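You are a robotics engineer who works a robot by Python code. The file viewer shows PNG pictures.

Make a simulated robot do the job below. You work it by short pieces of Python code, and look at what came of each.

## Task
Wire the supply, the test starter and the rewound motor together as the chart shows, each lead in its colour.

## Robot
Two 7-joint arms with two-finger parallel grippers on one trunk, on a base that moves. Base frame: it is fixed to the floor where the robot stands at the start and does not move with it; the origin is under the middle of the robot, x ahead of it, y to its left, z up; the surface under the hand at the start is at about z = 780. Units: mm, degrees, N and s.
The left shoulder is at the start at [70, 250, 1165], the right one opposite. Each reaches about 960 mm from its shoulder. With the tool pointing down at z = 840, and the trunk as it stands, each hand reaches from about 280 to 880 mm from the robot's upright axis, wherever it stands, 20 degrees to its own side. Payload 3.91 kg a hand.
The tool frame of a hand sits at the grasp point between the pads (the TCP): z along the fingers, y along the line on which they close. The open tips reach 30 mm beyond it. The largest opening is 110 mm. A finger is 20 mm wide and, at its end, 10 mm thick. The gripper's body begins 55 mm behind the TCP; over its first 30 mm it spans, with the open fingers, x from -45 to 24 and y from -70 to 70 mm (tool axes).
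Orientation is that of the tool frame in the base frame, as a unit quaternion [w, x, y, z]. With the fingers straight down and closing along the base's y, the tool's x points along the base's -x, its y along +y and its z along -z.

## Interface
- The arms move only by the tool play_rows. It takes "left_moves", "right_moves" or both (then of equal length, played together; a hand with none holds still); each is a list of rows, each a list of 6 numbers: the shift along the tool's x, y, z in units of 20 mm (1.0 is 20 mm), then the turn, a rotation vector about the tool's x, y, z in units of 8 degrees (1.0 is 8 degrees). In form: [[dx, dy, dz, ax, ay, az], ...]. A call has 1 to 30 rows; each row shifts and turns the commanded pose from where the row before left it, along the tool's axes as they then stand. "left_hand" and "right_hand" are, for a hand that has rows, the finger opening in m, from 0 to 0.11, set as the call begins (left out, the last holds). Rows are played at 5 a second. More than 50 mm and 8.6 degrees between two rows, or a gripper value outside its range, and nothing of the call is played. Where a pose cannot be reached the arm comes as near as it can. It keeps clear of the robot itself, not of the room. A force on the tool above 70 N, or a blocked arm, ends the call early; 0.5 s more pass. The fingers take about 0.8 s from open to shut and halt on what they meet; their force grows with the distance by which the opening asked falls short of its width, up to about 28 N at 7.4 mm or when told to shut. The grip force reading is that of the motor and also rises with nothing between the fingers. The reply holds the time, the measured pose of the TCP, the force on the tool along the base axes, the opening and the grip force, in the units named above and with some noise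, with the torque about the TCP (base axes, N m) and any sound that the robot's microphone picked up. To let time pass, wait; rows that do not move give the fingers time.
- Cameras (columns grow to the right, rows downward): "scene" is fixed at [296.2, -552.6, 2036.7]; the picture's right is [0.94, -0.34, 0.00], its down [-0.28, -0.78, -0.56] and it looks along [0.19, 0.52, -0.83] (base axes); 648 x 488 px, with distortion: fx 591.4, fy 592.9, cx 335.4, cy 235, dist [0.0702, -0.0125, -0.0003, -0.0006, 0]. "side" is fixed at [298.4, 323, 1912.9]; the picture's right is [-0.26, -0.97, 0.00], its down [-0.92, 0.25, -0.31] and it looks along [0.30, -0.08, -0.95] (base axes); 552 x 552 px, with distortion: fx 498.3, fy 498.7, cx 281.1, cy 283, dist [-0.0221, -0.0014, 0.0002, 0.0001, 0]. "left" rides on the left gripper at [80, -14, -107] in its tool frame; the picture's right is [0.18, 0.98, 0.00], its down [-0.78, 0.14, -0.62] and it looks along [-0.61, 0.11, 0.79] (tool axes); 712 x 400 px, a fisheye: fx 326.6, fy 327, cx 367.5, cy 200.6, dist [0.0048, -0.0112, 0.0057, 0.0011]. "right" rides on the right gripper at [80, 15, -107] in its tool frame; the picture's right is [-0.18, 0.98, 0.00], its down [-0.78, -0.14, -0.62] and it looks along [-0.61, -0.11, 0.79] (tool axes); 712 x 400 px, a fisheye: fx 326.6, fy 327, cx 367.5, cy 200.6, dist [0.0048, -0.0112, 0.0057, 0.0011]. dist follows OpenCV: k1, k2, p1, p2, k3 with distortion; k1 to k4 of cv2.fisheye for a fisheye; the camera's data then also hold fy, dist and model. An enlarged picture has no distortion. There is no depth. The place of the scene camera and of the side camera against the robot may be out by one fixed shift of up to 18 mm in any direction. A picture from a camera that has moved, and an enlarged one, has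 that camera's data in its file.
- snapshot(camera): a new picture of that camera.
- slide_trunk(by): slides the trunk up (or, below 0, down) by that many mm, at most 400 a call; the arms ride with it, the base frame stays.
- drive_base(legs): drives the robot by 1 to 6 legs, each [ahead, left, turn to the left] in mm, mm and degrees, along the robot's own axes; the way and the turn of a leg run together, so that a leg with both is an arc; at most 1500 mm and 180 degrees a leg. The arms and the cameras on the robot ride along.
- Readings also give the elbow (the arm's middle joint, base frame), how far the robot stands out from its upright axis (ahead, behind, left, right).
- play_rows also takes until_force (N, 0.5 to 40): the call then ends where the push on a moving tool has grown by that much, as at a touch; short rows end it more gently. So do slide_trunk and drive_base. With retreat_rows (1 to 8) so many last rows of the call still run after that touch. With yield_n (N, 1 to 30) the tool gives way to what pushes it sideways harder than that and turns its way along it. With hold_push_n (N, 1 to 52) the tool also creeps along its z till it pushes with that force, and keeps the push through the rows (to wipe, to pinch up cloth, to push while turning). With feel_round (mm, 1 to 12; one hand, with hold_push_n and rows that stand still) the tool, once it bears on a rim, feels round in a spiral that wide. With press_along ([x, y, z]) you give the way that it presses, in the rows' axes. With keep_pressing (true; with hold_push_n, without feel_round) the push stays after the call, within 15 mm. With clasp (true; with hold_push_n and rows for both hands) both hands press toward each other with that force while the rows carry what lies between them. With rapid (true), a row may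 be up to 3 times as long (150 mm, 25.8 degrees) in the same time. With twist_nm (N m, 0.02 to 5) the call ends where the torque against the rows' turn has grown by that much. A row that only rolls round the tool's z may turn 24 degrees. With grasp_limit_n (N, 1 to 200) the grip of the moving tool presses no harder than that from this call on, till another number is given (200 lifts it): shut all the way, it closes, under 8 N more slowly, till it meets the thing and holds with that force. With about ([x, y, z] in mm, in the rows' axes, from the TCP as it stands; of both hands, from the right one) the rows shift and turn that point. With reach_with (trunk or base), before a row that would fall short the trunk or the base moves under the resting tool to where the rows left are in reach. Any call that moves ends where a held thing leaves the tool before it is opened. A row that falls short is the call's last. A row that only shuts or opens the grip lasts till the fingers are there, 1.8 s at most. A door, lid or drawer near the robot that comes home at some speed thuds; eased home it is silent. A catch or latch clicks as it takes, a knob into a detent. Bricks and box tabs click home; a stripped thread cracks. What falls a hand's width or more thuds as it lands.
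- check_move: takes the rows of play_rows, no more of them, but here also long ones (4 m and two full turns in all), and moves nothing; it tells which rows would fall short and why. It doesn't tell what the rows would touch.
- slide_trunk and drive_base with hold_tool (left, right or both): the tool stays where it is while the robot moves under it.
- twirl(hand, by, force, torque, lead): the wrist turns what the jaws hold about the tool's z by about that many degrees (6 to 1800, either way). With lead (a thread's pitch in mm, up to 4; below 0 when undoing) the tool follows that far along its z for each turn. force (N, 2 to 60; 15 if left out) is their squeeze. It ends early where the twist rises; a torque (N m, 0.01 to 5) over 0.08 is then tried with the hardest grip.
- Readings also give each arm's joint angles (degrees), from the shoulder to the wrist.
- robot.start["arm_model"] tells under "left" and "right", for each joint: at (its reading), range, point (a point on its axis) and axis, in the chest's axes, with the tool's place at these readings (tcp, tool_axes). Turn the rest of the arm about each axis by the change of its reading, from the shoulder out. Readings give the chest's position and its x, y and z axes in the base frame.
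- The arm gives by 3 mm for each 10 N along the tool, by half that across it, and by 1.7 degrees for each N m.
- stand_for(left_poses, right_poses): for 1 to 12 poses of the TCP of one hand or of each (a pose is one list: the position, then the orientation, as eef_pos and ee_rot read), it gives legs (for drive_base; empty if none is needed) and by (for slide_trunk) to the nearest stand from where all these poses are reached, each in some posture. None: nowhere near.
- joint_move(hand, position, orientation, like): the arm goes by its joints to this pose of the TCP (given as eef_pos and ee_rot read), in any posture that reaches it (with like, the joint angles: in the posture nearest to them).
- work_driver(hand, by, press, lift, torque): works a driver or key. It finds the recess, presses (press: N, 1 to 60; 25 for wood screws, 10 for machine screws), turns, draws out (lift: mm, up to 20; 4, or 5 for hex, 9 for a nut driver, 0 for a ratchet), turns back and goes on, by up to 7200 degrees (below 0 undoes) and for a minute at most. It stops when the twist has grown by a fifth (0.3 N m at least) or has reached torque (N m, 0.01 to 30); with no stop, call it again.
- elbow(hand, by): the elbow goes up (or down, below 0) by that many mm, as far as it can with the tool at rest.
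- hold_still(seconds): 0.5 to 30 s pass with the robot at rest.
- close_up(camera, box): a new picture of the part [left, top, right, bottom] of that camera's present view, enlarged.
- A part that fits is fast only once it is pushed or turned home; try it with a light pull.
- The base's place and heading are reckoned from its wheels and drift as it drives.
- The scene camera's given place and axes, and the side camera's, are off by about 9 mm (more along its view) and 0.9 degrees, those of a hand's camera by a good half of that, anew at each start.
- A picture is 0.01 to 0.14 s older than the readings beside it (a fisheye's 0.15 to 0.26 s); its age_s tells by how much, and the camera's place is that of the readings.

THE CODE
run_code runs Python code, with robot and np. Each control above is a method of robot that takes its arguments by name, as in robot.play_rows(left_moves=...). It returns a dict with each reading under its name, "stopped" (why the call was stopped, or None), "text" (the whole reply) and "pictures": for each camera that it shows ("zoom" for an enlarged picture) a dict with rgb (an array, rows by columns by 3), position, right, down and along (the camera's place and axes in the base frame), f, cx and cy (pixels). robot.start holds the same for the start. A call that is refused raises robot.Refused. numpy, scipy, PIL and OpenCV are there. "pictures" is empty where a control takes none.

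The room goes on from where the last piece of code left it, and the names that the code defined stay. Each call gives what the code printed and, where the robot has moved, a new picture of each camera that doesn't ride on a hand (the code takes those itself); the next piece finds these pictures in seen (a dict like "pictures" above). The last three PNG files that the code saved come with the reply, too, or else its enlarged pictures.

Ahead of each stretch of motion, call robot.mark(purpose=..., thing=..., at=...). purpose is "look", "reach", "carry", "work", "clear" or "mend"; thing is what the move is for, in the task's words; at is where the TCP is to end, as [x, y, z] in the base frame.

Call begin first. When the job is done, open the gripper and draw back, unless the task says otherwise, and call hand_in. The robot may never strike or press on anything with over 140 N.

Request:
begin()

```text
The code runs in /workdir/runs/start0.
time_s: 0.0
left_eef_pos: [340.9, 436.0, 1076.9]
left_ee_rot: [0.0, 0.0, 1.0, 0.001]
left_ft_force: [-0.5, -0.6, 0.1]
left_ft_torque: [0.0, -0.02, 0.0]
left_opening: 110.1
left_grasp_force: 0.1
left_joint angles: [-6.4, 79.9, 32.1, 133.9, 100.7, -115.3, 42.9]
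left_elbow: [80.4, 643.9, 1102.8]
right_eef_pos: [573.6, 67.6, 1128.2]
right_ee_rot: [-0.001, -0.001, 1.0, -0.002]
right_ft_force: [-0.2, -0.1, 0.1]
right_ft_torque: [0.0, -0.02, -0.02]
right_opening: 109.8
right_grasp_force: 0.1
right_joint angles: [94.0, 5.7, -72.3, 81.3, -88.8, 108.4, -103.6]
right_elbow: [470.9, -271.8, 1198.1]
trunk travel left (down, up): [-600.0, 340.0]
robot x, y, heading: [1.2, 2.6, 0.3]
stands out: [621.0, 290.0, 727.0, 344.0]
chest position: [4.3, 1.1, 1168.7]
chest axes: [[1.0, 0.0, -0.0029], [0.0, 1.0, -0.0016], [0.0029, 0.0016, 1.0]]
at 0 s; pictures: scene, side
```

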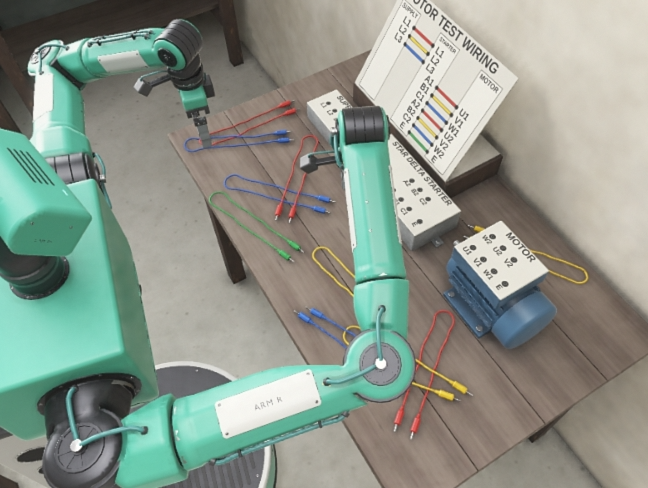

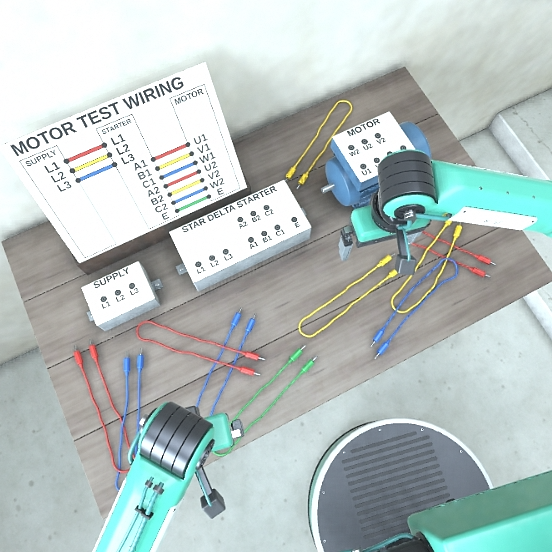

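```python
from PIL import Image
import cv2, json
print(robot.start.keys())
for k,v in robot.start.items():
    if k not in ('pictures','text'): print(k, v)
for c,p in robot.start['pictures'].items():
    print(c,{k:v for k,v in p.items() if k!='rgb'})
def zoom(cam, box, name):
    r=robot.close_up(camera=cam, box=box)
    p=r['pictures']['zoom']
    Image.fromarray(p['rgb']).save(name)
    return p
z1=zoom('side',[0,50,260,280],'a.png')
z2=zoom('side',[70,170,330,340],'b.png')
z3=zoom('scene',[350,0,530,190],'c.png')
print(z1['rgb'].shape, {k:v for k,v in z1.items() if k!='rgb'})
```

```text
dict_keys(['stopped', 'text', 'time_s', 'left_eef_pos', 'left_ee_rot', 'left_ft_force', 'left_ft_torque', 'left_opening', 'left_grasp_force', 'left_joint angles', 'left_elbow', 'right_eef_pos', 'right_ee_rot', 'right_ft_force', 'right_ft_torque', 'right_opening', 'right_grasp_force', 'right_joint angles', 'right_elbow', 'trunk travel left (down, up)', 'robot x, y, heading', 'stands out', 'chest position', 'chest axes', 'pictures', 'arm_model'])
stopped None
time_s 0.0
left_eef_pos [340.9, 436.0, 1076.9]
left_ee_rot [0.0, 0.0, 1.0, 0.001]
left_ft_force [-0.5, -0.6, 0.1]
left_ft_torque [0.0, -0.02, 0.0]
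left_opening 110.1
left_grasp_force 0.1
left_joint angles [-6.4, 79.9, 32.1, 133.9, 100.7, -115.3, 42.9]
left_elbow [80.4, 643.9, 1102.8]
right_eef_pos [573.6, 67.6, 1128.2]
right_ee_rot [-0.001, -0.001, 1.0, -0.002]
right_ft_force [-0.2, -0.1, 0.1]
right_ft_torque [0.0, -0.02, -0.02]
right_opening 109.8
right_grasp_force 0.1
right_joint angles [94.0, 5.7, -72.3, 81.3, -88.8, 108.4, -103.6]
right_elbow [470.9, -271.8, 1198.1]
trunk travel left (down, up) [-600.0, 340.0]
robot x, y, heading [1.2, 2.6, 0.3]
stands out [621.0, 290.0, 727.0, 344.0]
chest position [4.3, 1.1, 1168.7]
chest axes [[1.0, 0.0, -0.0029], [0.0, 1.0, -0.0016], [0.0029, 0.0016, 1.0]]
arm_model {'left': {'at': [-6.38, 79.95, 32.12, 133.92, 100.74, -115.28, 42.94], 'range': [[-66.0, 170.0], [-23.0, 147.0], [-147.0, 147.0], [2.0, 144.0], [-164.0, 164.0], [-115.0, 115.0], [-172.0, 172.0]], 'point': [[66.6, 172.5, -2.2], [66.6, 248.1, -2.1], [64.4, 366.3, -22.8], [77.0, 643.9, -62.3], [167.4, 586.4, -8.2], [333.6, 431.2, 99.6], [333.8, 431.4, 44.6]], 'axis': [[0.0, -1.0, -0.0016], [0.9941, 0.0002, -0.1083], [0.0189, -0.9849, 0.172], [0.4383, -0.1464, -0.8868], [-0.6604, 0.6168, -0.4282], [-0.6807, -0.7325, -0.0054], [-0.0046, -0.0031, 1.0]], 'slides': [False, False, False, False, False, False, False], 'tcp': [334.5, 431.8, -90.4], 'tool_axes': [[-1.0, -0.0006, -0.0046], [-0.0006, 1.0, 0.003], [0.0046, 0.0031, -1.0]]}, 'right': {'at': [93.99, 5.71, -72.28, 81.28, -88.8, 108.43, -103.62], 'range': [[-66.0, 170.0], [-23.0, 147.0], [-147.0, 147.0], [2.0, 144.0], [-164.0, 164.0], [-115.0, 115.0], [-172.0, 172.0]], 'point': [[66.6, -176.3, -2.8], [66.6, -251.9, -2.9], [185.7, -263.8, 5.7], [465.0, -272.7, 32.1], [510.7, -168.5, 70.4], [566.6, 63.3, 150.7], [566.9, 63.4, 95.7]], 'axis': [[0.0, -1.0, -0.0016], [0.0725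, 0.0016, -0.9974], [0.9924, -0.0995, 0.072], [-0.0992, -0.3044, 0.9474], [0.222, 0.9213, 0.3192], [-0.9718, 0.2356, -0.004], [0.0047, 0.0022, -1.0]], 'slides': [False, False, False, False, False, False, False], 'tcp': [567.5, 63.7, -39.3], 'tool_axes': [[-1.0, 0.0002, -0.0047], [0.0002, 1.0, 0.0022], [0.0047, 0.0022, -1.0]]}}
scene {'position': array([ 296.2, -552.6, 2036.7]), 'right': array([ 0.9392, -0.3433,  0.    ]), 'down': array([-0.285 , -0.7798, -0.5574]), 'along': array([ 0.1914,  0.5236, -0.8302]), 'f': 591.4, 'cx': 335.4, 'cy': 235.0, 'fy': 592.9, 'dist': array([ 0.0702, -0.0125, -0.0003, -0.0006,  0.    ]), 'model': 'radial', 'age_s': 0.032}
right {'position': array([ 495.8,   82.5, 1234.3]), 'right': array([ 1.781e-01,  9.841e-01, -6.000e-04]), 'down': array([ 0.7761, -0.1401,  0.615 ]), 'along': array([ 0.605 , -0.11  , -0.7886]), 'f': 326.6, 'cx': 367.5, 'cy': 200.6, 'fy': 327.0, 'dist': array([ 0.0048, -0.0112,  0.0057,  0.0011]), 'model': 'fisheye', 'age_s': 0.223}
left {'position': array([ 259.4,  420.5, 1184.4]), 'right': array([-1.802e-01,  9.836e-01,  6.000e-04]), 'down': array([0.7759, 0.1418, 0.6148]), 'along': array([ 0.6046,  0.1112, -0.7887]), 'f': 326.6, 'cx': 367.5, 'cy': 200.6, 'fy': 327.0, 'dist': array([ 0.0048, -0.0112,  0.0057,  0.0011]), 'model': 'fisheye', 'age_s': 0.231}
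side {'position': array([ 298.4,  323. , 1912.9]), 'right': array([-0.26  , -0.9656,  0.    ]), 'down': array([-0.9187,  0.2473, -0.3081]), 'along': array([ 0.2975, -0.0801, -0.9514]), 'f': 498.3, 'cx': 281.1, 'cy': 283.0, 'fy': 498.7, 'dist': array([-0.0221, -0.0014,  0.0002,  0.0001,  0.    ]), 'model': 'radial', 'age_s': 0.039}
(552, 552, 3) {'position': array([ 298.4,  323. , 1912.9]), 'right': array([-0.26  , -0.9656,  0.    ]), 'down': array([-0.9187,  0.2473, -0.3081]), 'along': array([ 0.2975, -0.0801, -0.9514]), 'f': 1042.9, 'cx': 596.0, 'cy': 525.9, 'age_s': 0.039}
at 0 s; pictures: a.png, b.png, c.png
```

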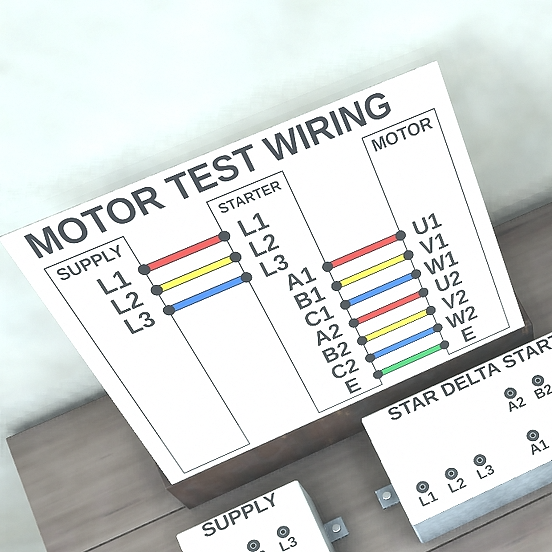

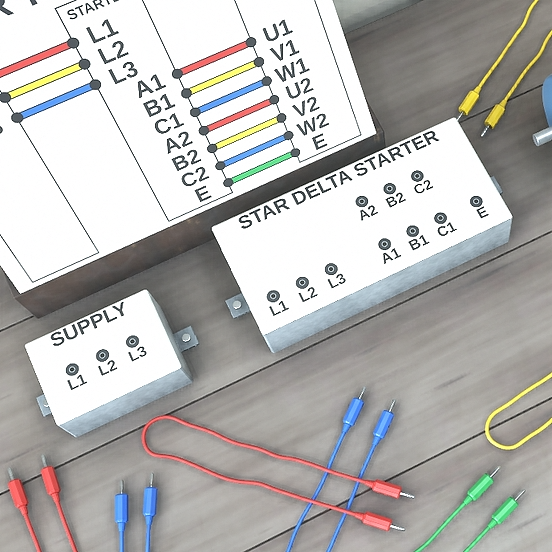

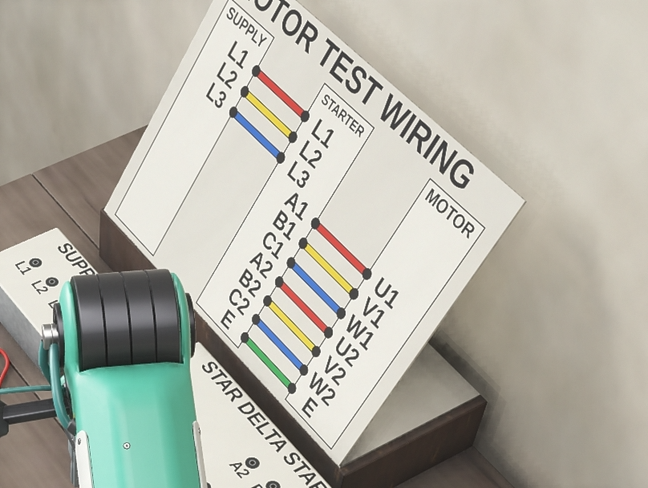

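```python
z1=zoom('side',[50,290,280,520],'a.png')
z2=zoom('side',[280,170,510,400],'b.png')
z3=zoom('side',[270,70,450,250],'c.png')
```

```text
at 0 s; pictures: a.png, b.png, c.png
```

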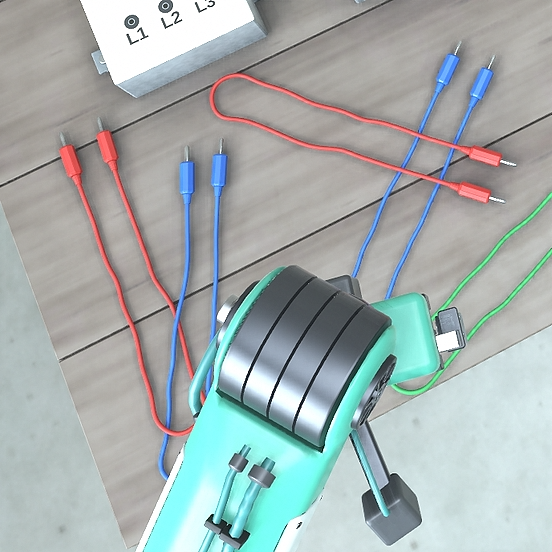

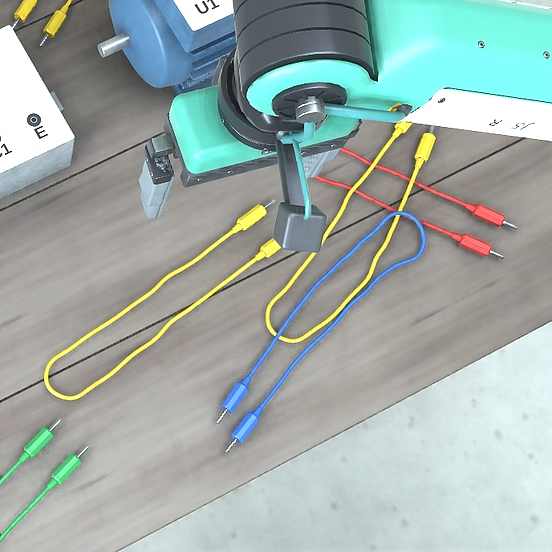

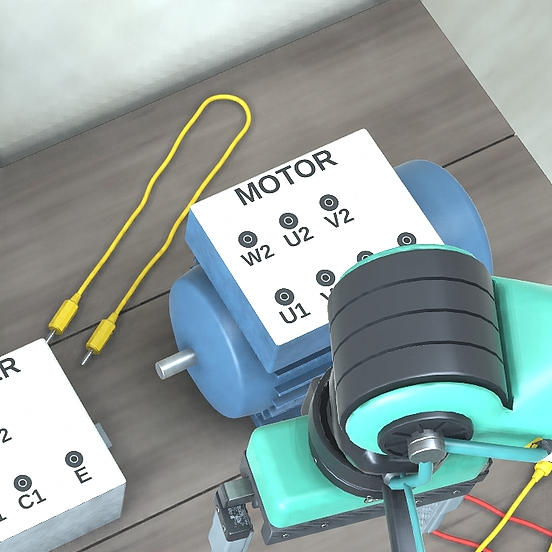

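```python
def snap(cam,name=None):
    r=robot.snapshot(camera=cam)
    p=r['pictures'][cam]
    if name: Image.fromarray(p['rgb']).save(name)
    return p
pl0=snap('left','a.png'); pr0=snap('right','b.png')
z3=zoom('scene',[420,190,620,360],'c.png')
```

```text
at 0 s; pictures: a.png, b.png, c.png
```

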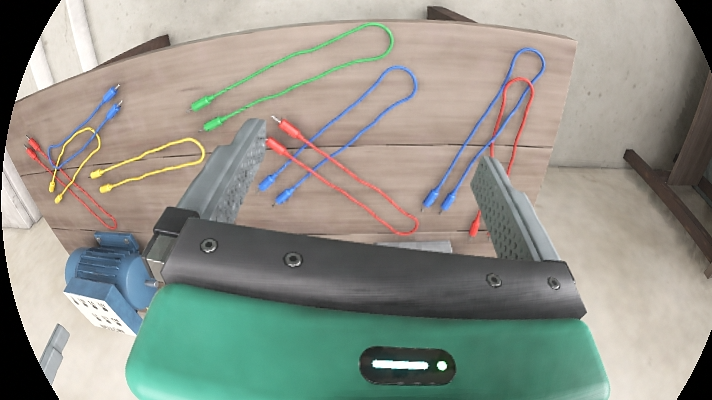

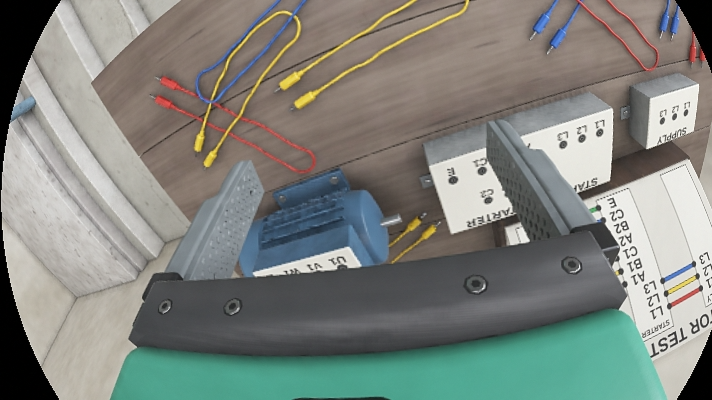

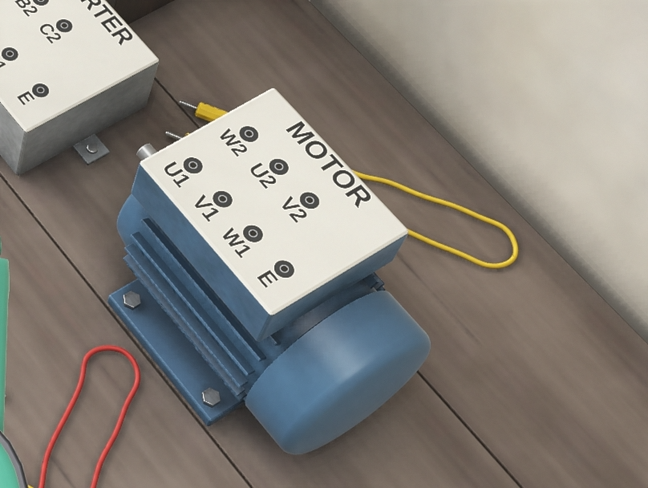

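```python
z1=zoom('scene',[160,80,360,270],'a.png')
z2=zoom('scene',[270,230,500,450],'b.png')
z3=zoom('side',[215,295,325,405],'c.png')
```

```text
at 0 s; pictures: a.png, b.png, c.png
```

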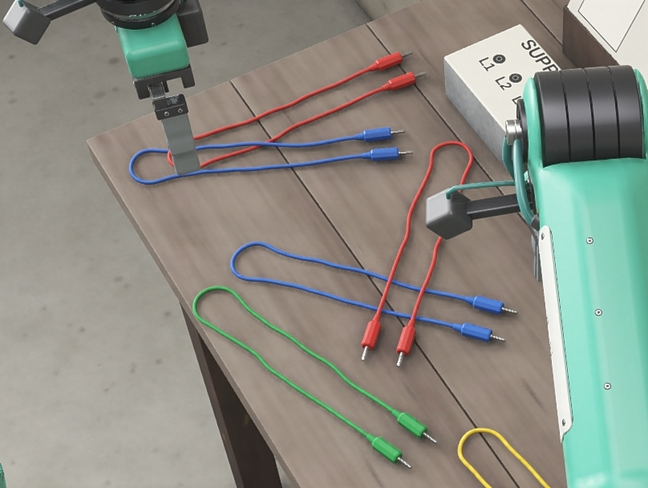

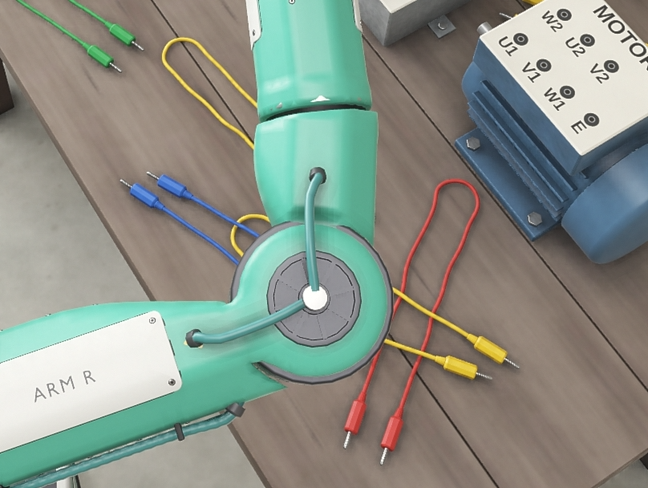

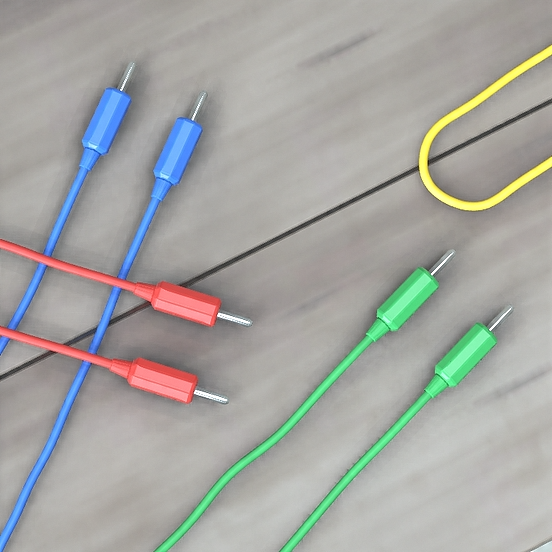

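```python
from scipy.spatial.transform import Rotation as Rot
from scipy.optimize import least_squares
np.set_printoptions(precision=1, suppress=True, linewidth=160)
def camR(p): return np.array([p['right'],p['down'],p['along']],float).T
def Kof(p): return np.array([[p['f'],0,p['cx']],[0,p.get('fy',p['f']),p['cy']],[0,0,1]],float)
def ray_c(p,uv):
    uv=np.array(uv,float).reshape(-1,2)
    m=p.get('model')
    x=(uv[:,0]-p['cx'])/p['f']; y=(uv[:,1]-p['cy'])/p.get('fy',p['f'])
    if m=='fisheye':
        td=np.hypot(x,y); th=td.copy(); k=p['dist']
        for i in range(10):
            th=td/(1+k[0]*th**2+k[1]*th**4+k[2]*th**6+k[3]*th**8)
        s=np.sin(th)/np.maximum(td,1e-9)
        return np.c_[x*s,y*s,np.cos(th)]
    if m=='radial':
        n=cv2.undistortPoints(uv.reshape(-1,1,2),Kof(p),np.array(p['dist'],float)).reshape(-1,2); x,y=n.T
    d=np.c_[x,y,np.ones(len(x))]
    return d/np.linalg.norm(d,axis=1)[:,None]
def ray(p,uv): return ray_c(p,uv)@camR(p).T
def proj_c(p,c):
    c=np.array(c,float).reshape(-1,3); m=p.get('model')
    if m=='fisheye':
        r=np.hypot(c[:,0],c[:,1]); th=np.arctan2(r,c[:,2]); k=p['dist']
        td=th*(1+k[0]*th**2+k[1]*th**4+k[2]*th**6+k[3]*th**8); s=td/np.maximum(r,1e-9)
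        x=c[:,0]*s; y=c[:,1]*s
    else:
        x=c[:,0]/c[:,2]; y=c[:,1]/c[:,2]
        if m=='radial':
            k1,k2,p1,p2,k3=p['dist']; r2=x*x+y*y; f=1+k1*r2+k2*r2**2+k3*r2**3
            x,y=x*f+2*p1*x*y+p2*(r2+2*x*x), y*f+p1*(r2+2*y*y)+2*p2*x*y
    return np.c_[x*p['f']+p['cx'],y*p.get('fy',p['f'])+p['cy']]
def proj(p,X): return proj_c(p,(np.array(X,float).reshape(-1,3)-p['position'])@camR(p))
def onz(p,uv,z):
    d=ray(p,uv); t=(z-p['position'][2])/d[:,2]
    return np.squeeze(p['position']+d*t[:,None])
def tri(obs):
    A=np.zeros((3,3)); b=np.zeros(3); L=[]
    for p,uv in obs:
        d=ray(p,uv)[0]; M=np.eye(3)-np.outer(d,d); A+=M; b+=M@p['position']; L.append((M,p['position']))
    X=np.linalg.solve(A,b)
    return X,[round(float(np.linalg.norm(M@(X-o))),1) for M,o in L]
zA=zoom('side',[160,170,320,330],'a.png')
zB=zoom('side',[320,100,420,200],'b.png')
zC=zoom('scene',[450,210,560,310],'c.png')
```

```text
at 0 s; pictures: a.png, b.png, c.png
```

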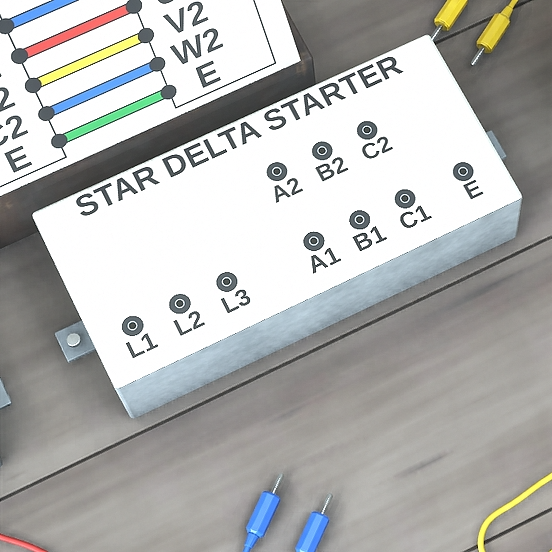

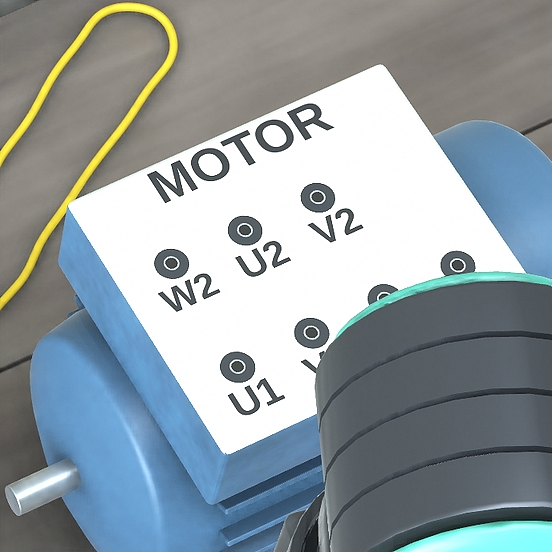

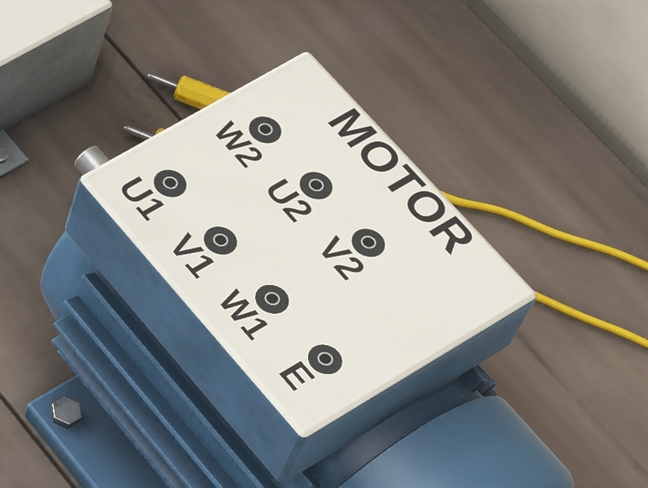

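```python
for n,a,b in [('W2',(171.5,264),(264.5,129.5)),('U2',(244.5,230.5),(315.5,185.5)),('V2',(317.5,197),(368,243)),('U1',(237,366.5),(169.5,183)),('V1',(311.5,333),(220,240))]:
    print(n,tri([(zB,a),(zC,b)]))
zD=zoom('scene',[380,150,480,260],'a.png')
zE=zoom('right',[410,60,712,240],'b.png')
zF=zoom('side',[75,255,165,345],'c.png')
```

```text
W2 (array([866.8,   8.8, 951.3]), [1.9, 1.9])
U2 (array([874.3, -25. , 950.5]), [1.6, 1.6])
V2 (array([881.8, -59.1, 949.9]), [1.4, 1.4])
U1 (array([813.8,  -2.1, 951.7]), [1.3, 1.3])
V1 (array([821. , -36. , 951.2]), [1.4, 1.4])
at 0 s; pictures: a.png, b.png, c.png
```

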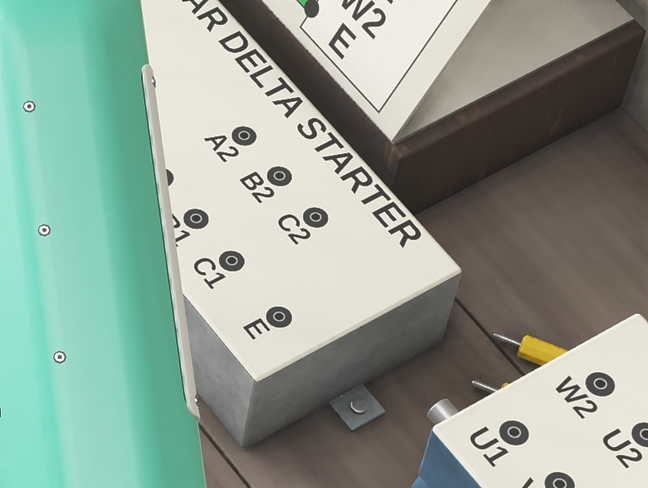

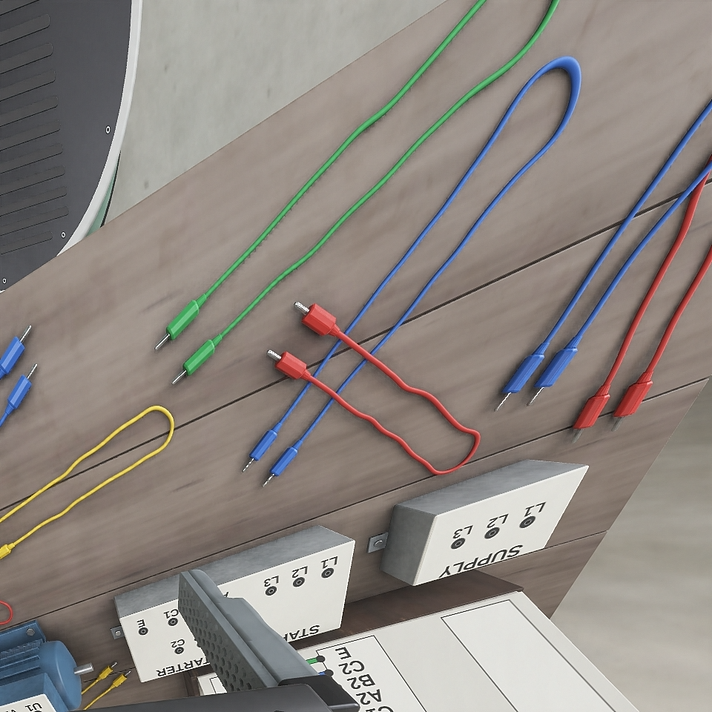

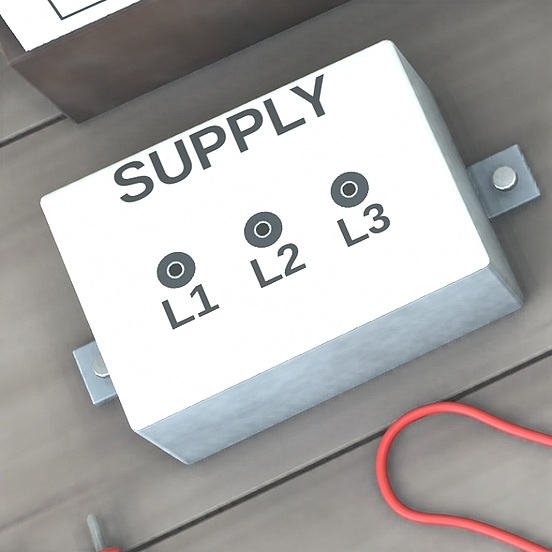

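```python
for n,a,b in [('A2',(276,172),(243.5,135.5)),('B2',(321.5,151),(279,176)),('C2',(367,130),(315,217)),('B1',(359,219.5),(195.5,218.5)),('C1',(404,198.5),(231.5,261)),('E',(463,171.5),(278.5,316.5))]:
    print(n,tri([(zA,a),(zD,b)]))
for n,a,b in [('L1',(132.5,326),(327.5,572.5)),('L2',(179.5,303),(299,581.5)),('L3',(226.5,281),(271,590.5)),('E',(463,171.5),(143,631))]:
    print(n,tri([(zA,a),(zE,b)]), onz(zA,a,850))
for n,a,b in [('L1',(176,270),(527.5,521.5)),('L2',(262.5,229.5),(492,532.5)),('L3',(349,189.5),(457.5,543.5))]:
    print(n,tri([(zF,a),(zE,b)]),onz(zF,a,850))
S=robot.start['pictures']['side']; C=robot.start['pictures']['scene']
for n,a,b in [('g1',(296,354),(294,245)),('g2',(308,364),(285,256)),('r1',(251,357),(293,211)),('r2',(247,370),(279,209)),('b1',(237,319),(323,198)),('b2',(251,324),(319,209))]:
    print(n,tri([(S,a),(C,b)]))
print('corners', [onz(S,uv,780) for uv in [(2,240),(405,67),(105,525),(551,285)]])
print(onz(C,(167,135),780))
print('chart', tri([(S,(207,62)),(C,(518,79))]), tri([(S,(248,191)),(C,(441,175))]))
```

```text
A2 (array([809.9, 286.4, 848.2]), [2.7, 2.7])
B2 (array([817.1, 252.6, 847.7]), [2.5, 2.5])
C2 (array([824. , 218.5, 848. ]), [2.3, 2.3])
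B1 (array([760.1, 240.6, 848.6]), [2.0, 2.0])
C1 (array([767.7, 207.1, 847.3]), [1.9, 1.9])
E (array([776.4, 163.2, 847.6]), [1.9, 1.9])
L1 (array([723.9, 403.9, 848.4]), [0.9, 0.9]) [722.4 403.7 850. ]
L2 (array([731.6, 370.4, 848. ]), [0.6, 0.6]) [730.2 370.2 850. ]
L3 (array([739.5, 336.6, 846.9]), [0.9, 0.9]) [737.3 336.6 850. ]
E (array([779.1, 160.9, 842.2]), [2.3, 2.3]) [773.3 163.3 850. ]
L1 (array([700.3, 627.1, 842.5]), [0.3, 0.3]) [697.2 624.7 850. ]
L2 (array([707.8, 594.1, 841.8]), [0.4, 0.4]) [704.3 591.7 850. ]
L3 (array([715.6, 560.7, 841. ]), [0.7, 0.7]) [711.3 558.5 850. ]
g1 (array([476.5, 240. , 791.3]), [1.0, 1.0])
g2 (array([447.2, 219.6, 787. ]), [2.0, 2.0])
r1 (array([501.2, 340.1, 791.9]), [4.0, 4.0])
r2 (array([471.3, 355.7, 796.7]), [0.9, 0.9])
b1 (array([590.6, 349.9, 797.1]), [0.9, 0.9])
b2 (array([570.4, 321.6, 794.7]), [0.3, 0.3])
corners [array([940.6, 866.2, 780. ]), array([1175.6, -272.2,  780. ]), array([237.5, 718.7, 780. ]), array([ 479.3, -397.2,  780. ])]
[251.5 728.2 780. ]
chart (array([1032.6,  278.6, 1117.2]), [4.1, 4.1]) (array([866.1, 252.3, 880.8]), [7.8, 7.8])
at 0 s; pictures: none, as the robot has not moved
```

```python
def ortho(p,z,xr,yr,s=1.0,grid=100):
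    xs=np.arange(xr[1],xr[0],-1/s); ys=np.arange(yr[1],yr[0],-1/s)
    X,Y=np.meshgrid(xs,ys,indexing='ij')
    P=np.c_[X.ravel(),Y.ravel(),np.full(X.size,z)]
    uv=proj(p,P).astype(np.float32).reshape(X.shape+(2,))
    im=cv2.remap(np.ascontiguousarray(p['rgb']),uv[...,0],uv[...,1],cv2.INTER_CUBIC)
    if grid:
        for x in range(int(np.ceil(xr[0]/grid))*grid,int(xr[1]),grid):
            r=int((xr[1]-x)*s); cv2.line(im,(0,r),(im.shape[1],r),(0,0,0),1); cv2.putText(im,str(x),(2,r-2),0,0.4,(255,0,255),1)
        for y in range(int(np.ceil(yr[0]/grid))*grid,int(yr[1]),grid):
            c=int((yr[1]-y)*s); cv2.line(im,(c,0),(c,im.shape[0]),(0,0,0),1); cv2.putText(im,str(y),(c+2,12),0,0.4,(255,0,255),1)
    return im
def save(im,n): Image.fromarray(im).save(n)
zS=robot.close_up(camera='side',box=[0,50,552,552])['pictures']['zoom']
save(ortho(S,787,(200,1200),(-450,900),1.0),'a.png')
save(ortho(C,787,(200,1200),(-450,900),1.0),'b.png')
```

```text
at 0 s; pictures: a.png, b.png
```

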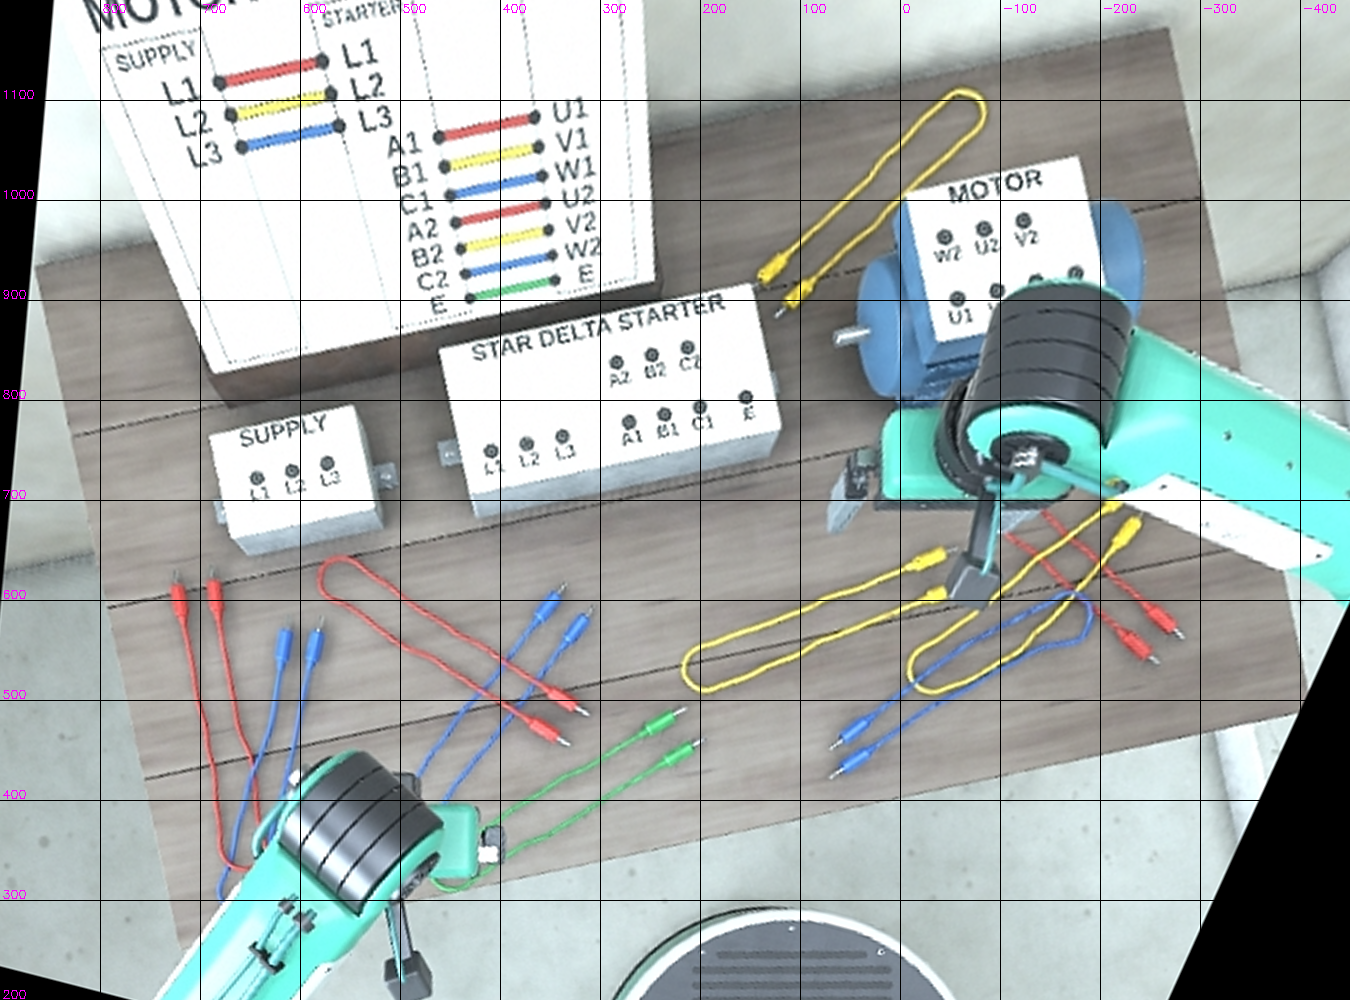

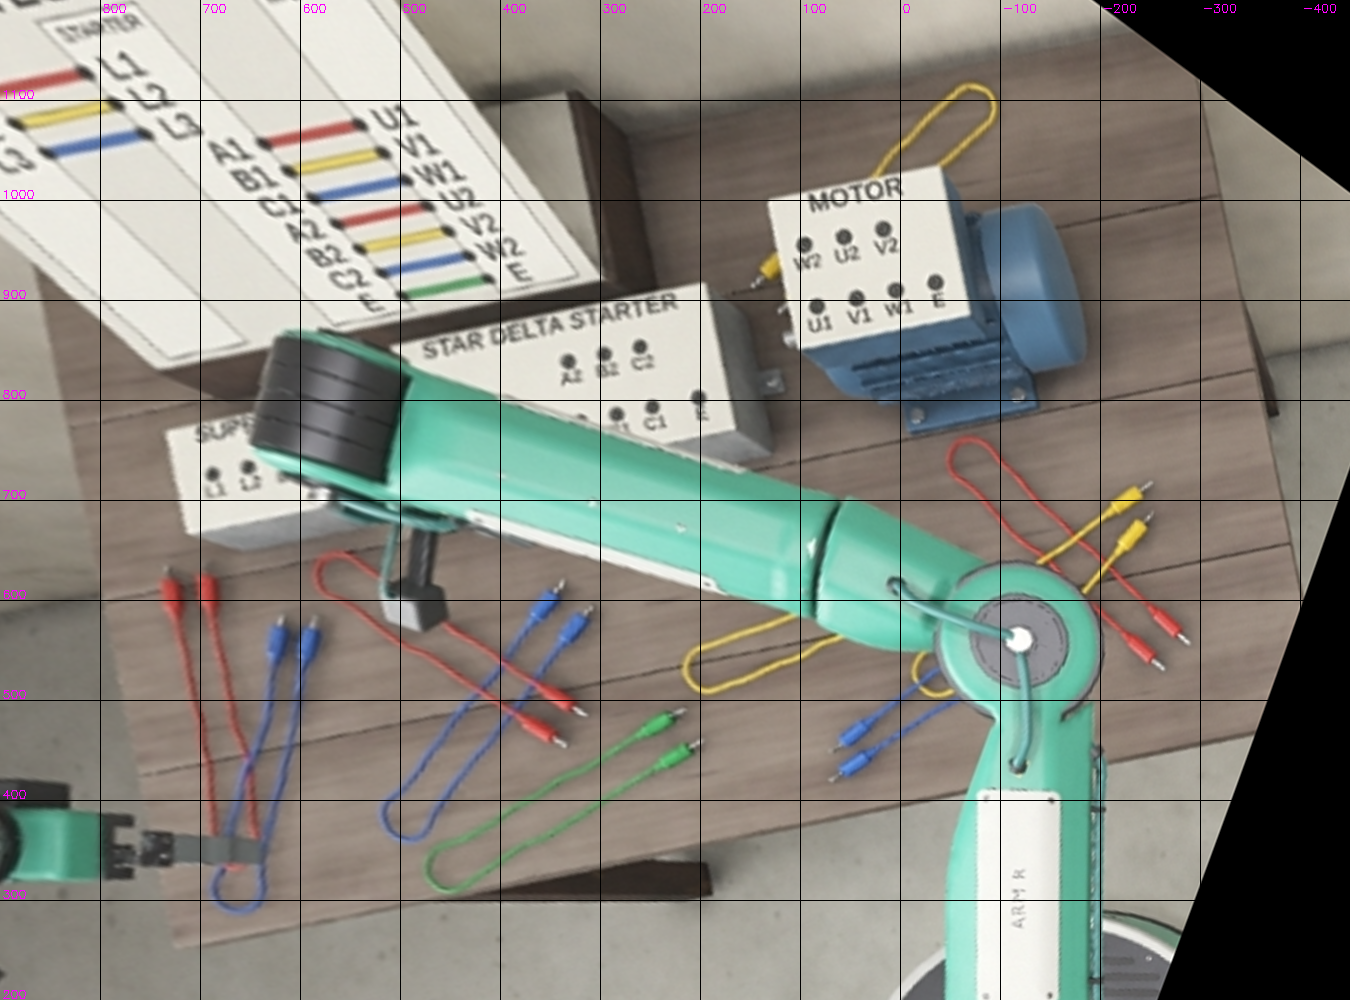

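```python
zG=zoom('scene',[120,20,280,160],'a.png')
zH=zoom('left',[180,90,330,240],'b.png')
zI=zoom('right',[150,0,330,180],'c.png')
```

```text
at 0 s; pictures: a.png, b.png, c.png
```

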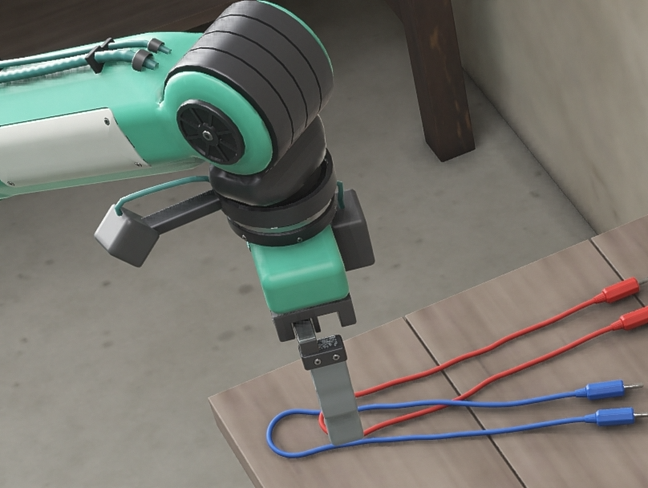

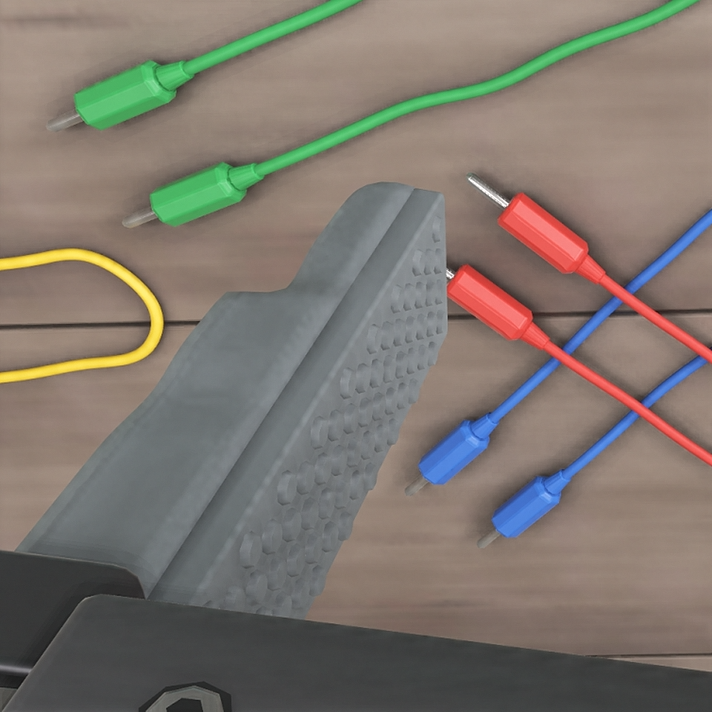

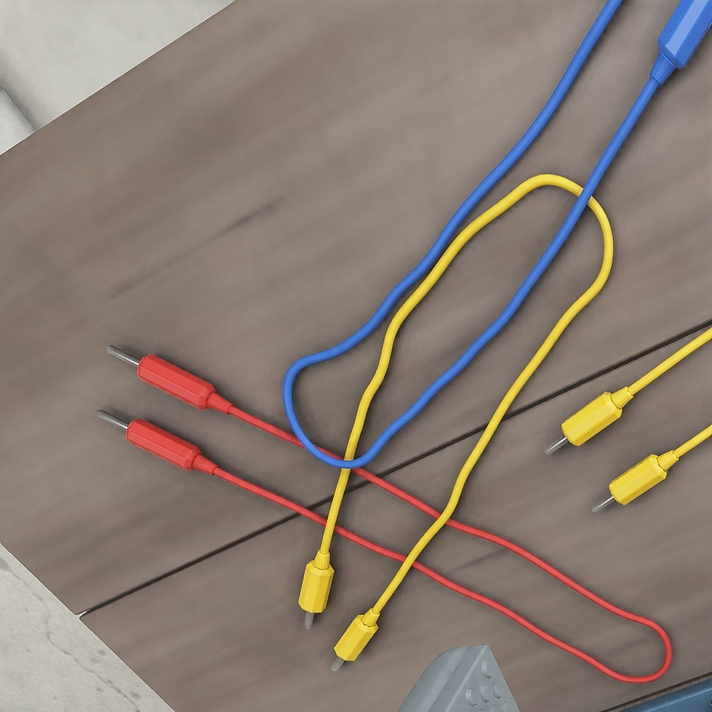

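```python
zJ=zoom('left',[410,30,600,240],'a.png')
zK=zoom('side',[270,125,362,217],'b.png')
zL=zoom('side',[385,215,500,330],'c.png')
```

```text
at 0 s; pictures: a.png, b.png, c.png
```

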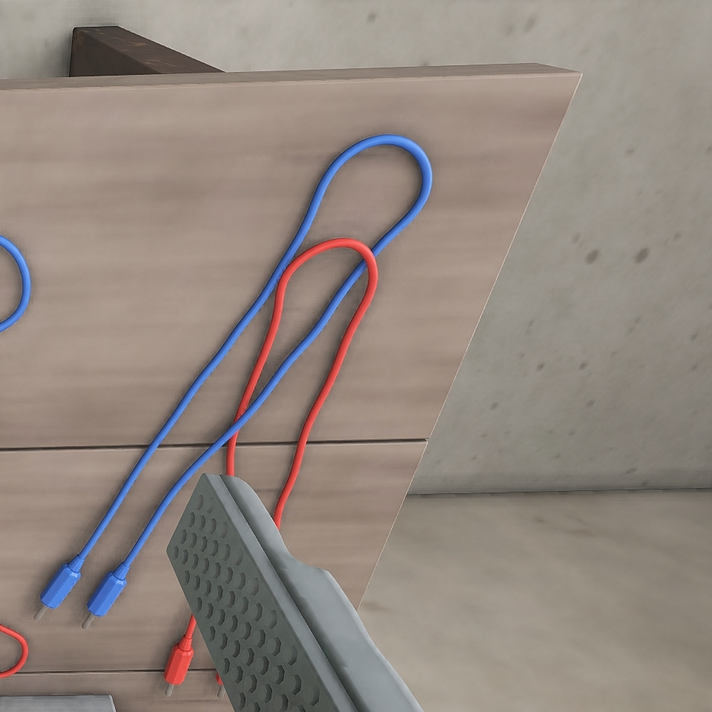

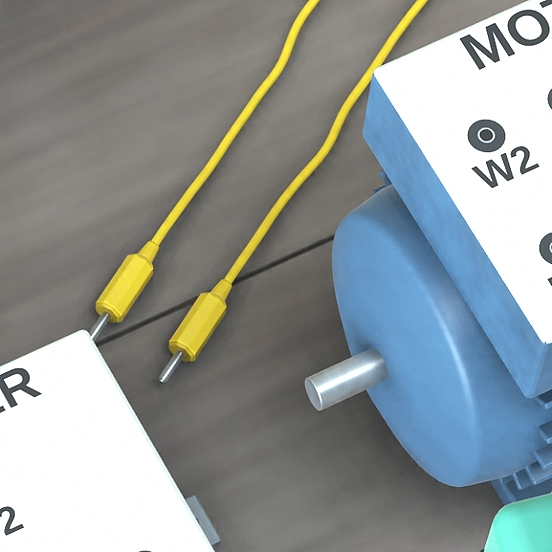

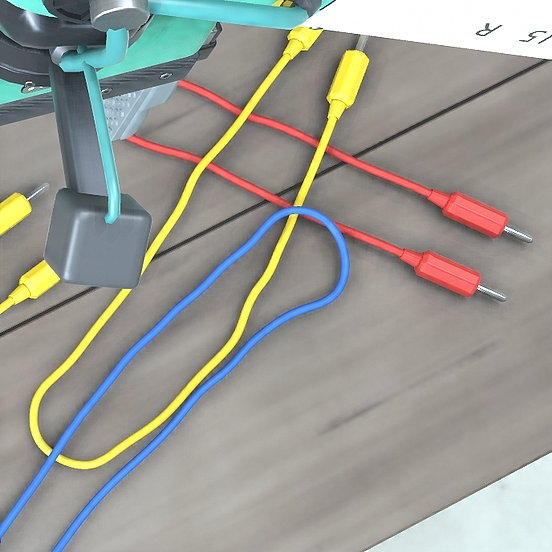

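```python
AM=robot.start['arm_model']
def q2R(q): return Rot.from_quat([q[1],q[2],q[3],q[0]]).as_matrix()
def R2q(R):
    q=Rot.from_matrix(R).as_quat(); return [float(q[3]),float(q[0]),float(q[1]),float(q[2])]
def rv(v): 
    v=np.asarray(v,float); t=np.linalg.norm(v)
    if t<1e-12: return np.eye(3)
    k=v/t; K=np.array([[0,-k[2],k[1]],[k[2],0,-k[0]],[-k[1],k[0],0]])
    return np.eye(3)+np.sin(t)*K+(1-np.cos(t))*K@K
def logR(R): return Rot.from_matrix(R).as_rotvec()
def unit(v): v=np.asarray(v,float); return v/np.linalg.norm(v)
MOD={h:dict(at=np.array(AM[h]['at']),rng=np.array(AM[h]['range']),pt=np.array(AM[h]['point']),ax=np.array([unit(a) for a in AM[h]['axis']]),tcp=np.array(AM[h]['tcp']),R=Rot.from_matrix(np.array(AM[h]['tool_axes']).T).as_matrix()) for h in AM}
ST=dict(robot.start)
def chest(st=None):
    st=st or ST
    return np.array(st['chest position']), Rot.from_matrix(np.array(st['chest axes']).T).as_matrix()
def fk(h,q,ch=None):
    m=MOD[h]; cp,cR=ch or chest()
    R=cR.copy(); t=cp.copy(); P=[];A=[]
    for i in range(7):
        P.append(R@m['pt'][i]+t); A.append(R@m['ax'][i])
        Ri=rv(m['ax'][i]*np.radians(q[i]-m['at'][i]))
        t=t+R@(m['pt'][i]-Ri@m['pt'][i]); R=R@Ri
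    return R@m['tcp']+t, R@m['R'], np.array(P), np.array(A)
def ik(h,p,R,q0,ch=None,it=60,center=0.0,margin=1):
    m=MOD[h]; q=np.array(q0,float); lo=m['rng'][:,0]+margin; hi=m['rng'][:,1]-margin; mid=(lo+hi)/2; half=(hi-lo)/2
    for k in range(it):
        t,Rt,P,A=fk(h,q,ch)
        e=np.r_[(p-t),200*logR(R@Rt.T)]
        J=np.vstack([np.cross(A,t-P).T,200*A.T])*np.pi/180
        if np.linalg.norm(e)<0.05 and (center==0 or k>it//2): break
        n=np.linalg.norm(e)
        if n>80: e=e*80/n
        W=np.ones(7)
        for rep in range(3):
            Jw=J*W; Jp=Jw.T@np.linalg.inv(Jw@Jw.T+0.02*np.eye(6))
            dq=Jp@e
            if center and k<it-8:
                g=-center*((q-mid)/half)**5*10*W
                dq=dq+g-Jp@(Jw@g)
            bad=((q+dq>hi)&(q>=hi-1e-6))|((q+dq<lo)&(q<=lo+1e-6))
            if not bad.any(): break
            W[bad]=0
        q=np.clip(q+dq,lo,hi)
    t,Rt,P,A=fk(h,q,ch)
    return q,np.linalg.norm(np.r_[(p-t),200*logR(R@Rt.T)])
for h in ('left','right'):
    t,R,P,A=fk(h,ST[h+'_joint angles']); print(t,ST[h+'_eef_pos'],P[3],ST[h+'_elbow'], np.degrees(logR(R@q2R(ST[h+'_ee_rot']).T)), np.linalg.norm(P[3]-P[1]),np.linalg.norm(P[5]-P[3]))
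UP=np.array([0,0,1.])
def pickR(yaw,al):
    d=np.array([np.cos(np.radians(yaw)),np.sin(np.radians(yaw)),0]); a=np.radians(al)
    z=d*np.cos(a)-UP*np.sin(a); x=d*np.sin(a)+UP*np.cos(a)
    return np.c_[x,np.cross(z,x),z]
def insR(yaw,al):
    d=np.array([np.cos(np.radians(yaw)),np.sin(np.radians(yaw)),0]); a=np.radians(al)
    z=d*np.sin(a)-UP*np.cos(a); x=-d*np.cos(a)-UP*np.sin(a)
    return np.c_[x,np.cross(z,x),z]
rng=np.random.default_rng(0)
def sols(h,p,R,ch=None,n=10):
    m=MOD[h]; out=[]
    for i in range(n):
        q0=ST[h+'_joint angles'] if i==0 else rng.uniform(m['rng'][:,0]*0.7,m['rng'][:,1]*0.7)
        q,e=ik(h,p,R,q0,ch,it=80,center=1.0)
        if e<1 and not any(np.abs(q-o).max()<25 for o in out): out.append(q)
    return out
PL={'Ra':(600,700,0),'Ba':(553,600,-8),'Rb':(485,348,-120),'Bb':(580,337,-37),'G':(462,230,-60),'Ya':(623,-32,-70),'Yb':(682,-225,-52),'Bc':(452,46,125),'Rc':(568,-248,-135)}
for k,(x,y,yw) in PL.items():
    R=pickR(yw,42); p=np.array([x,y,788.])-R[:,2]*30
    for h in ('left','right'):
        for q in sols(h,p,R,n=8): print(k,h,q.round(),'elbow',fk(h,q)[2][3].round())
```

```text
[ 338.6  432.9 1076.3] [340.9, 436.0, 1076.9] [  81.1  644.8 1104.8] [80.4, 643.9, 1102.8] [-0.1 -0.1  0. ] 400.4870049513997 370.5353680456124
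[ 571.6   64.9 1127.6] [573.6, 67.6, 1128.2] [ 469.4 -271.5 1200. ] [470.9, -271.8, 1198.1] [ 0.3 -0.2 -0.1] 400.47496890075377 370.5192572593225
Ra left [ 15.  29.  39.  78.  44. -72. 138.] elbow [175. 456. 839.]
Ra left [   6.   41.   26.   78. -122.   60.  -32.] elbow [119. 518. 874.]
Ra left [  6.  78. -27.  78. -84.  21. -19.] elbow [  99.  638. 1075.]
Ra left [ 52.  83. -83.  78. -63.  12. -28.] elbow [ 125.  644. 1127.]
Ba left [  5.  22.  40.  96.  47. -78. 138.] elbow [120. 408. 802.]
Ba left [  87.    8.  124.   96.  140.   84. -130.] elbow [ 464.  321. 1138.]
Ba left [-46.  96.   4.  96.   6.  -1. -95.] elbow [ 116.  647. 1182.]
Ba left [-45.  97.   3.  96. -39.  -1. -50.] elbow [ 119.  646. 1186.]
Rb left [ 59.  64. -82.  84. 126. -82.  69.] elbow [ 239.  599. 1069.]
Rb left [  90.   -8.  127.   84. -106. -100.  -12.] elbow [ 469.  209. 1156.]
Rb left [ 37.  59. -49.  84. 113. -93.  75.] elbow [ 214.  584. 1000.]
Bb left [-65. 129.  11. 109. 113.  19. 164.] elbow [ 309.  558. 1256.]
Bb left [ 103.   66. -146.  109.  161.    6.  103.] elbow [ 245.  609. 1190.]
Bb left [ 94. -15. 133. 109. -46. -87.  33.] elbow [ 461.  159. 1182.]
Bb left [  9.   5.  26. 109.  42. -91. 129.] elbow [148. 291. 775.]
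Bb left [   2.   49.   -9.  109. -115.   52.  -21.] elbow [ 98. 549. 902.]
Bb left [  45.   74.  -74.  109. -112.   20.    1.] elbow [ 167.  628. 1079.]
G left [-65. 136.   7. 123. 103.  25. 156.] elbow [ 342.  525. 1270.]
G left [101. -16. 146. 123. -59. -89.   5.] elbow [ 454.  147. 1221.]
G left [  96.  -22.  140.  123.  124.   95. -171.] elbow [ 446.  111. 1191.]
G left [  -4.   57.  -18.  123. -106.   48.  -32.] elbow [ 74. 580. 940.]
G left [ -8.  21.   8. 123.  62. -84. 132.] elbow [ 38. 395. 794.]
Ya left [ 23.   1. -20.  92.  43. -79. 136.] elbow [244. 247. 805.]
Ya left [  94.   20. -133.   92.  132.   -1.  140.] elbow [ 451.  375. 1180.]
Ya left [  94.   20. -133.   92.   -3.    0.  -84.] elbow [ 451.  373. 1182.]
Ya left [  52.   29.  -72.   92. -110.   43.  -18.] elbow [358. 427. 951.]
Ya right [  32.  -20.  -33.   68.  -48. -114.  -89.] elbow [ 283. -103.  860.]
Ya right [  82.   -6. -117.   68. -113.  103.  148.] elbow [ 462. -191. 1104.]
Ya right [  82.   -6. -116.   68.   66. -104.  -32.] elbow [ 462. -193. 1100.]
Ya right [ 31. -22. -30.  68. 128. 112.  89.] elbow [274. -92. 860.]
Yb left [ 31. -21. -27.  69.  14. -60. 159.] elbow [277. 101. 857.]
Yb left [  79.   -1. -111.   69.   49.  -25. -130.] elbow [ 462.  221. 1084.]
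Yb left [  65.    1.  -89.   69. -135.   37.   29.] elbow [434. 238. 998.]
Yb right [  66.   27.  -90.   88.   26. -101.  -64.] elbow [ 405. -412. 1016.]
Yb right [  49.   23.  -65.   88.    5. -105.  -81.] elbow [ 358. -392.  925.]
Bc left [  83.   -0. -117.   77.  -73.  107. -157.] elbow [ 467.  230. 1108.]
Bc right [ 56.  27. -79.  95. -75.  66. -71.] elbow [ 376. -416.  966.]
Bc right [ 59.  28. -84.  94. 108. -63. 108.] elbow [ 385. -418.  983.]
Bc right [ 41.  22. -58.  94.  90. -82. 111.] elbow [ 326. -382.  886.]
Rc left [ 63. -18. -67.  27.  99. -85.  82.] elbow [ 409.  106. 1006.]
Rc left [ 67. -17. -80.  27. -67.  82. -99.] elbow [ 418.  111. 1021.]
at 0 s; pictures: none, as the robot has not moved
```

```python
import time
z_=zoom('scene',[0,180,400,488],'a.png')
z2_=zoom('side',[280,330,552,552],'b.png')
z3_=zoom('left',[330,0,620,110],'c.png')
r=robot.check_move(right_moves=[[0,0,2,0,0,0]])
print(r.keys()); print(r['text'])
```

```text
dict_keys(['stopped', 'text', 'every row is in reach', 'pictures'])
every row is in reach
at 0 s; pictures: scene, side, a.png, b.png, c.png
```

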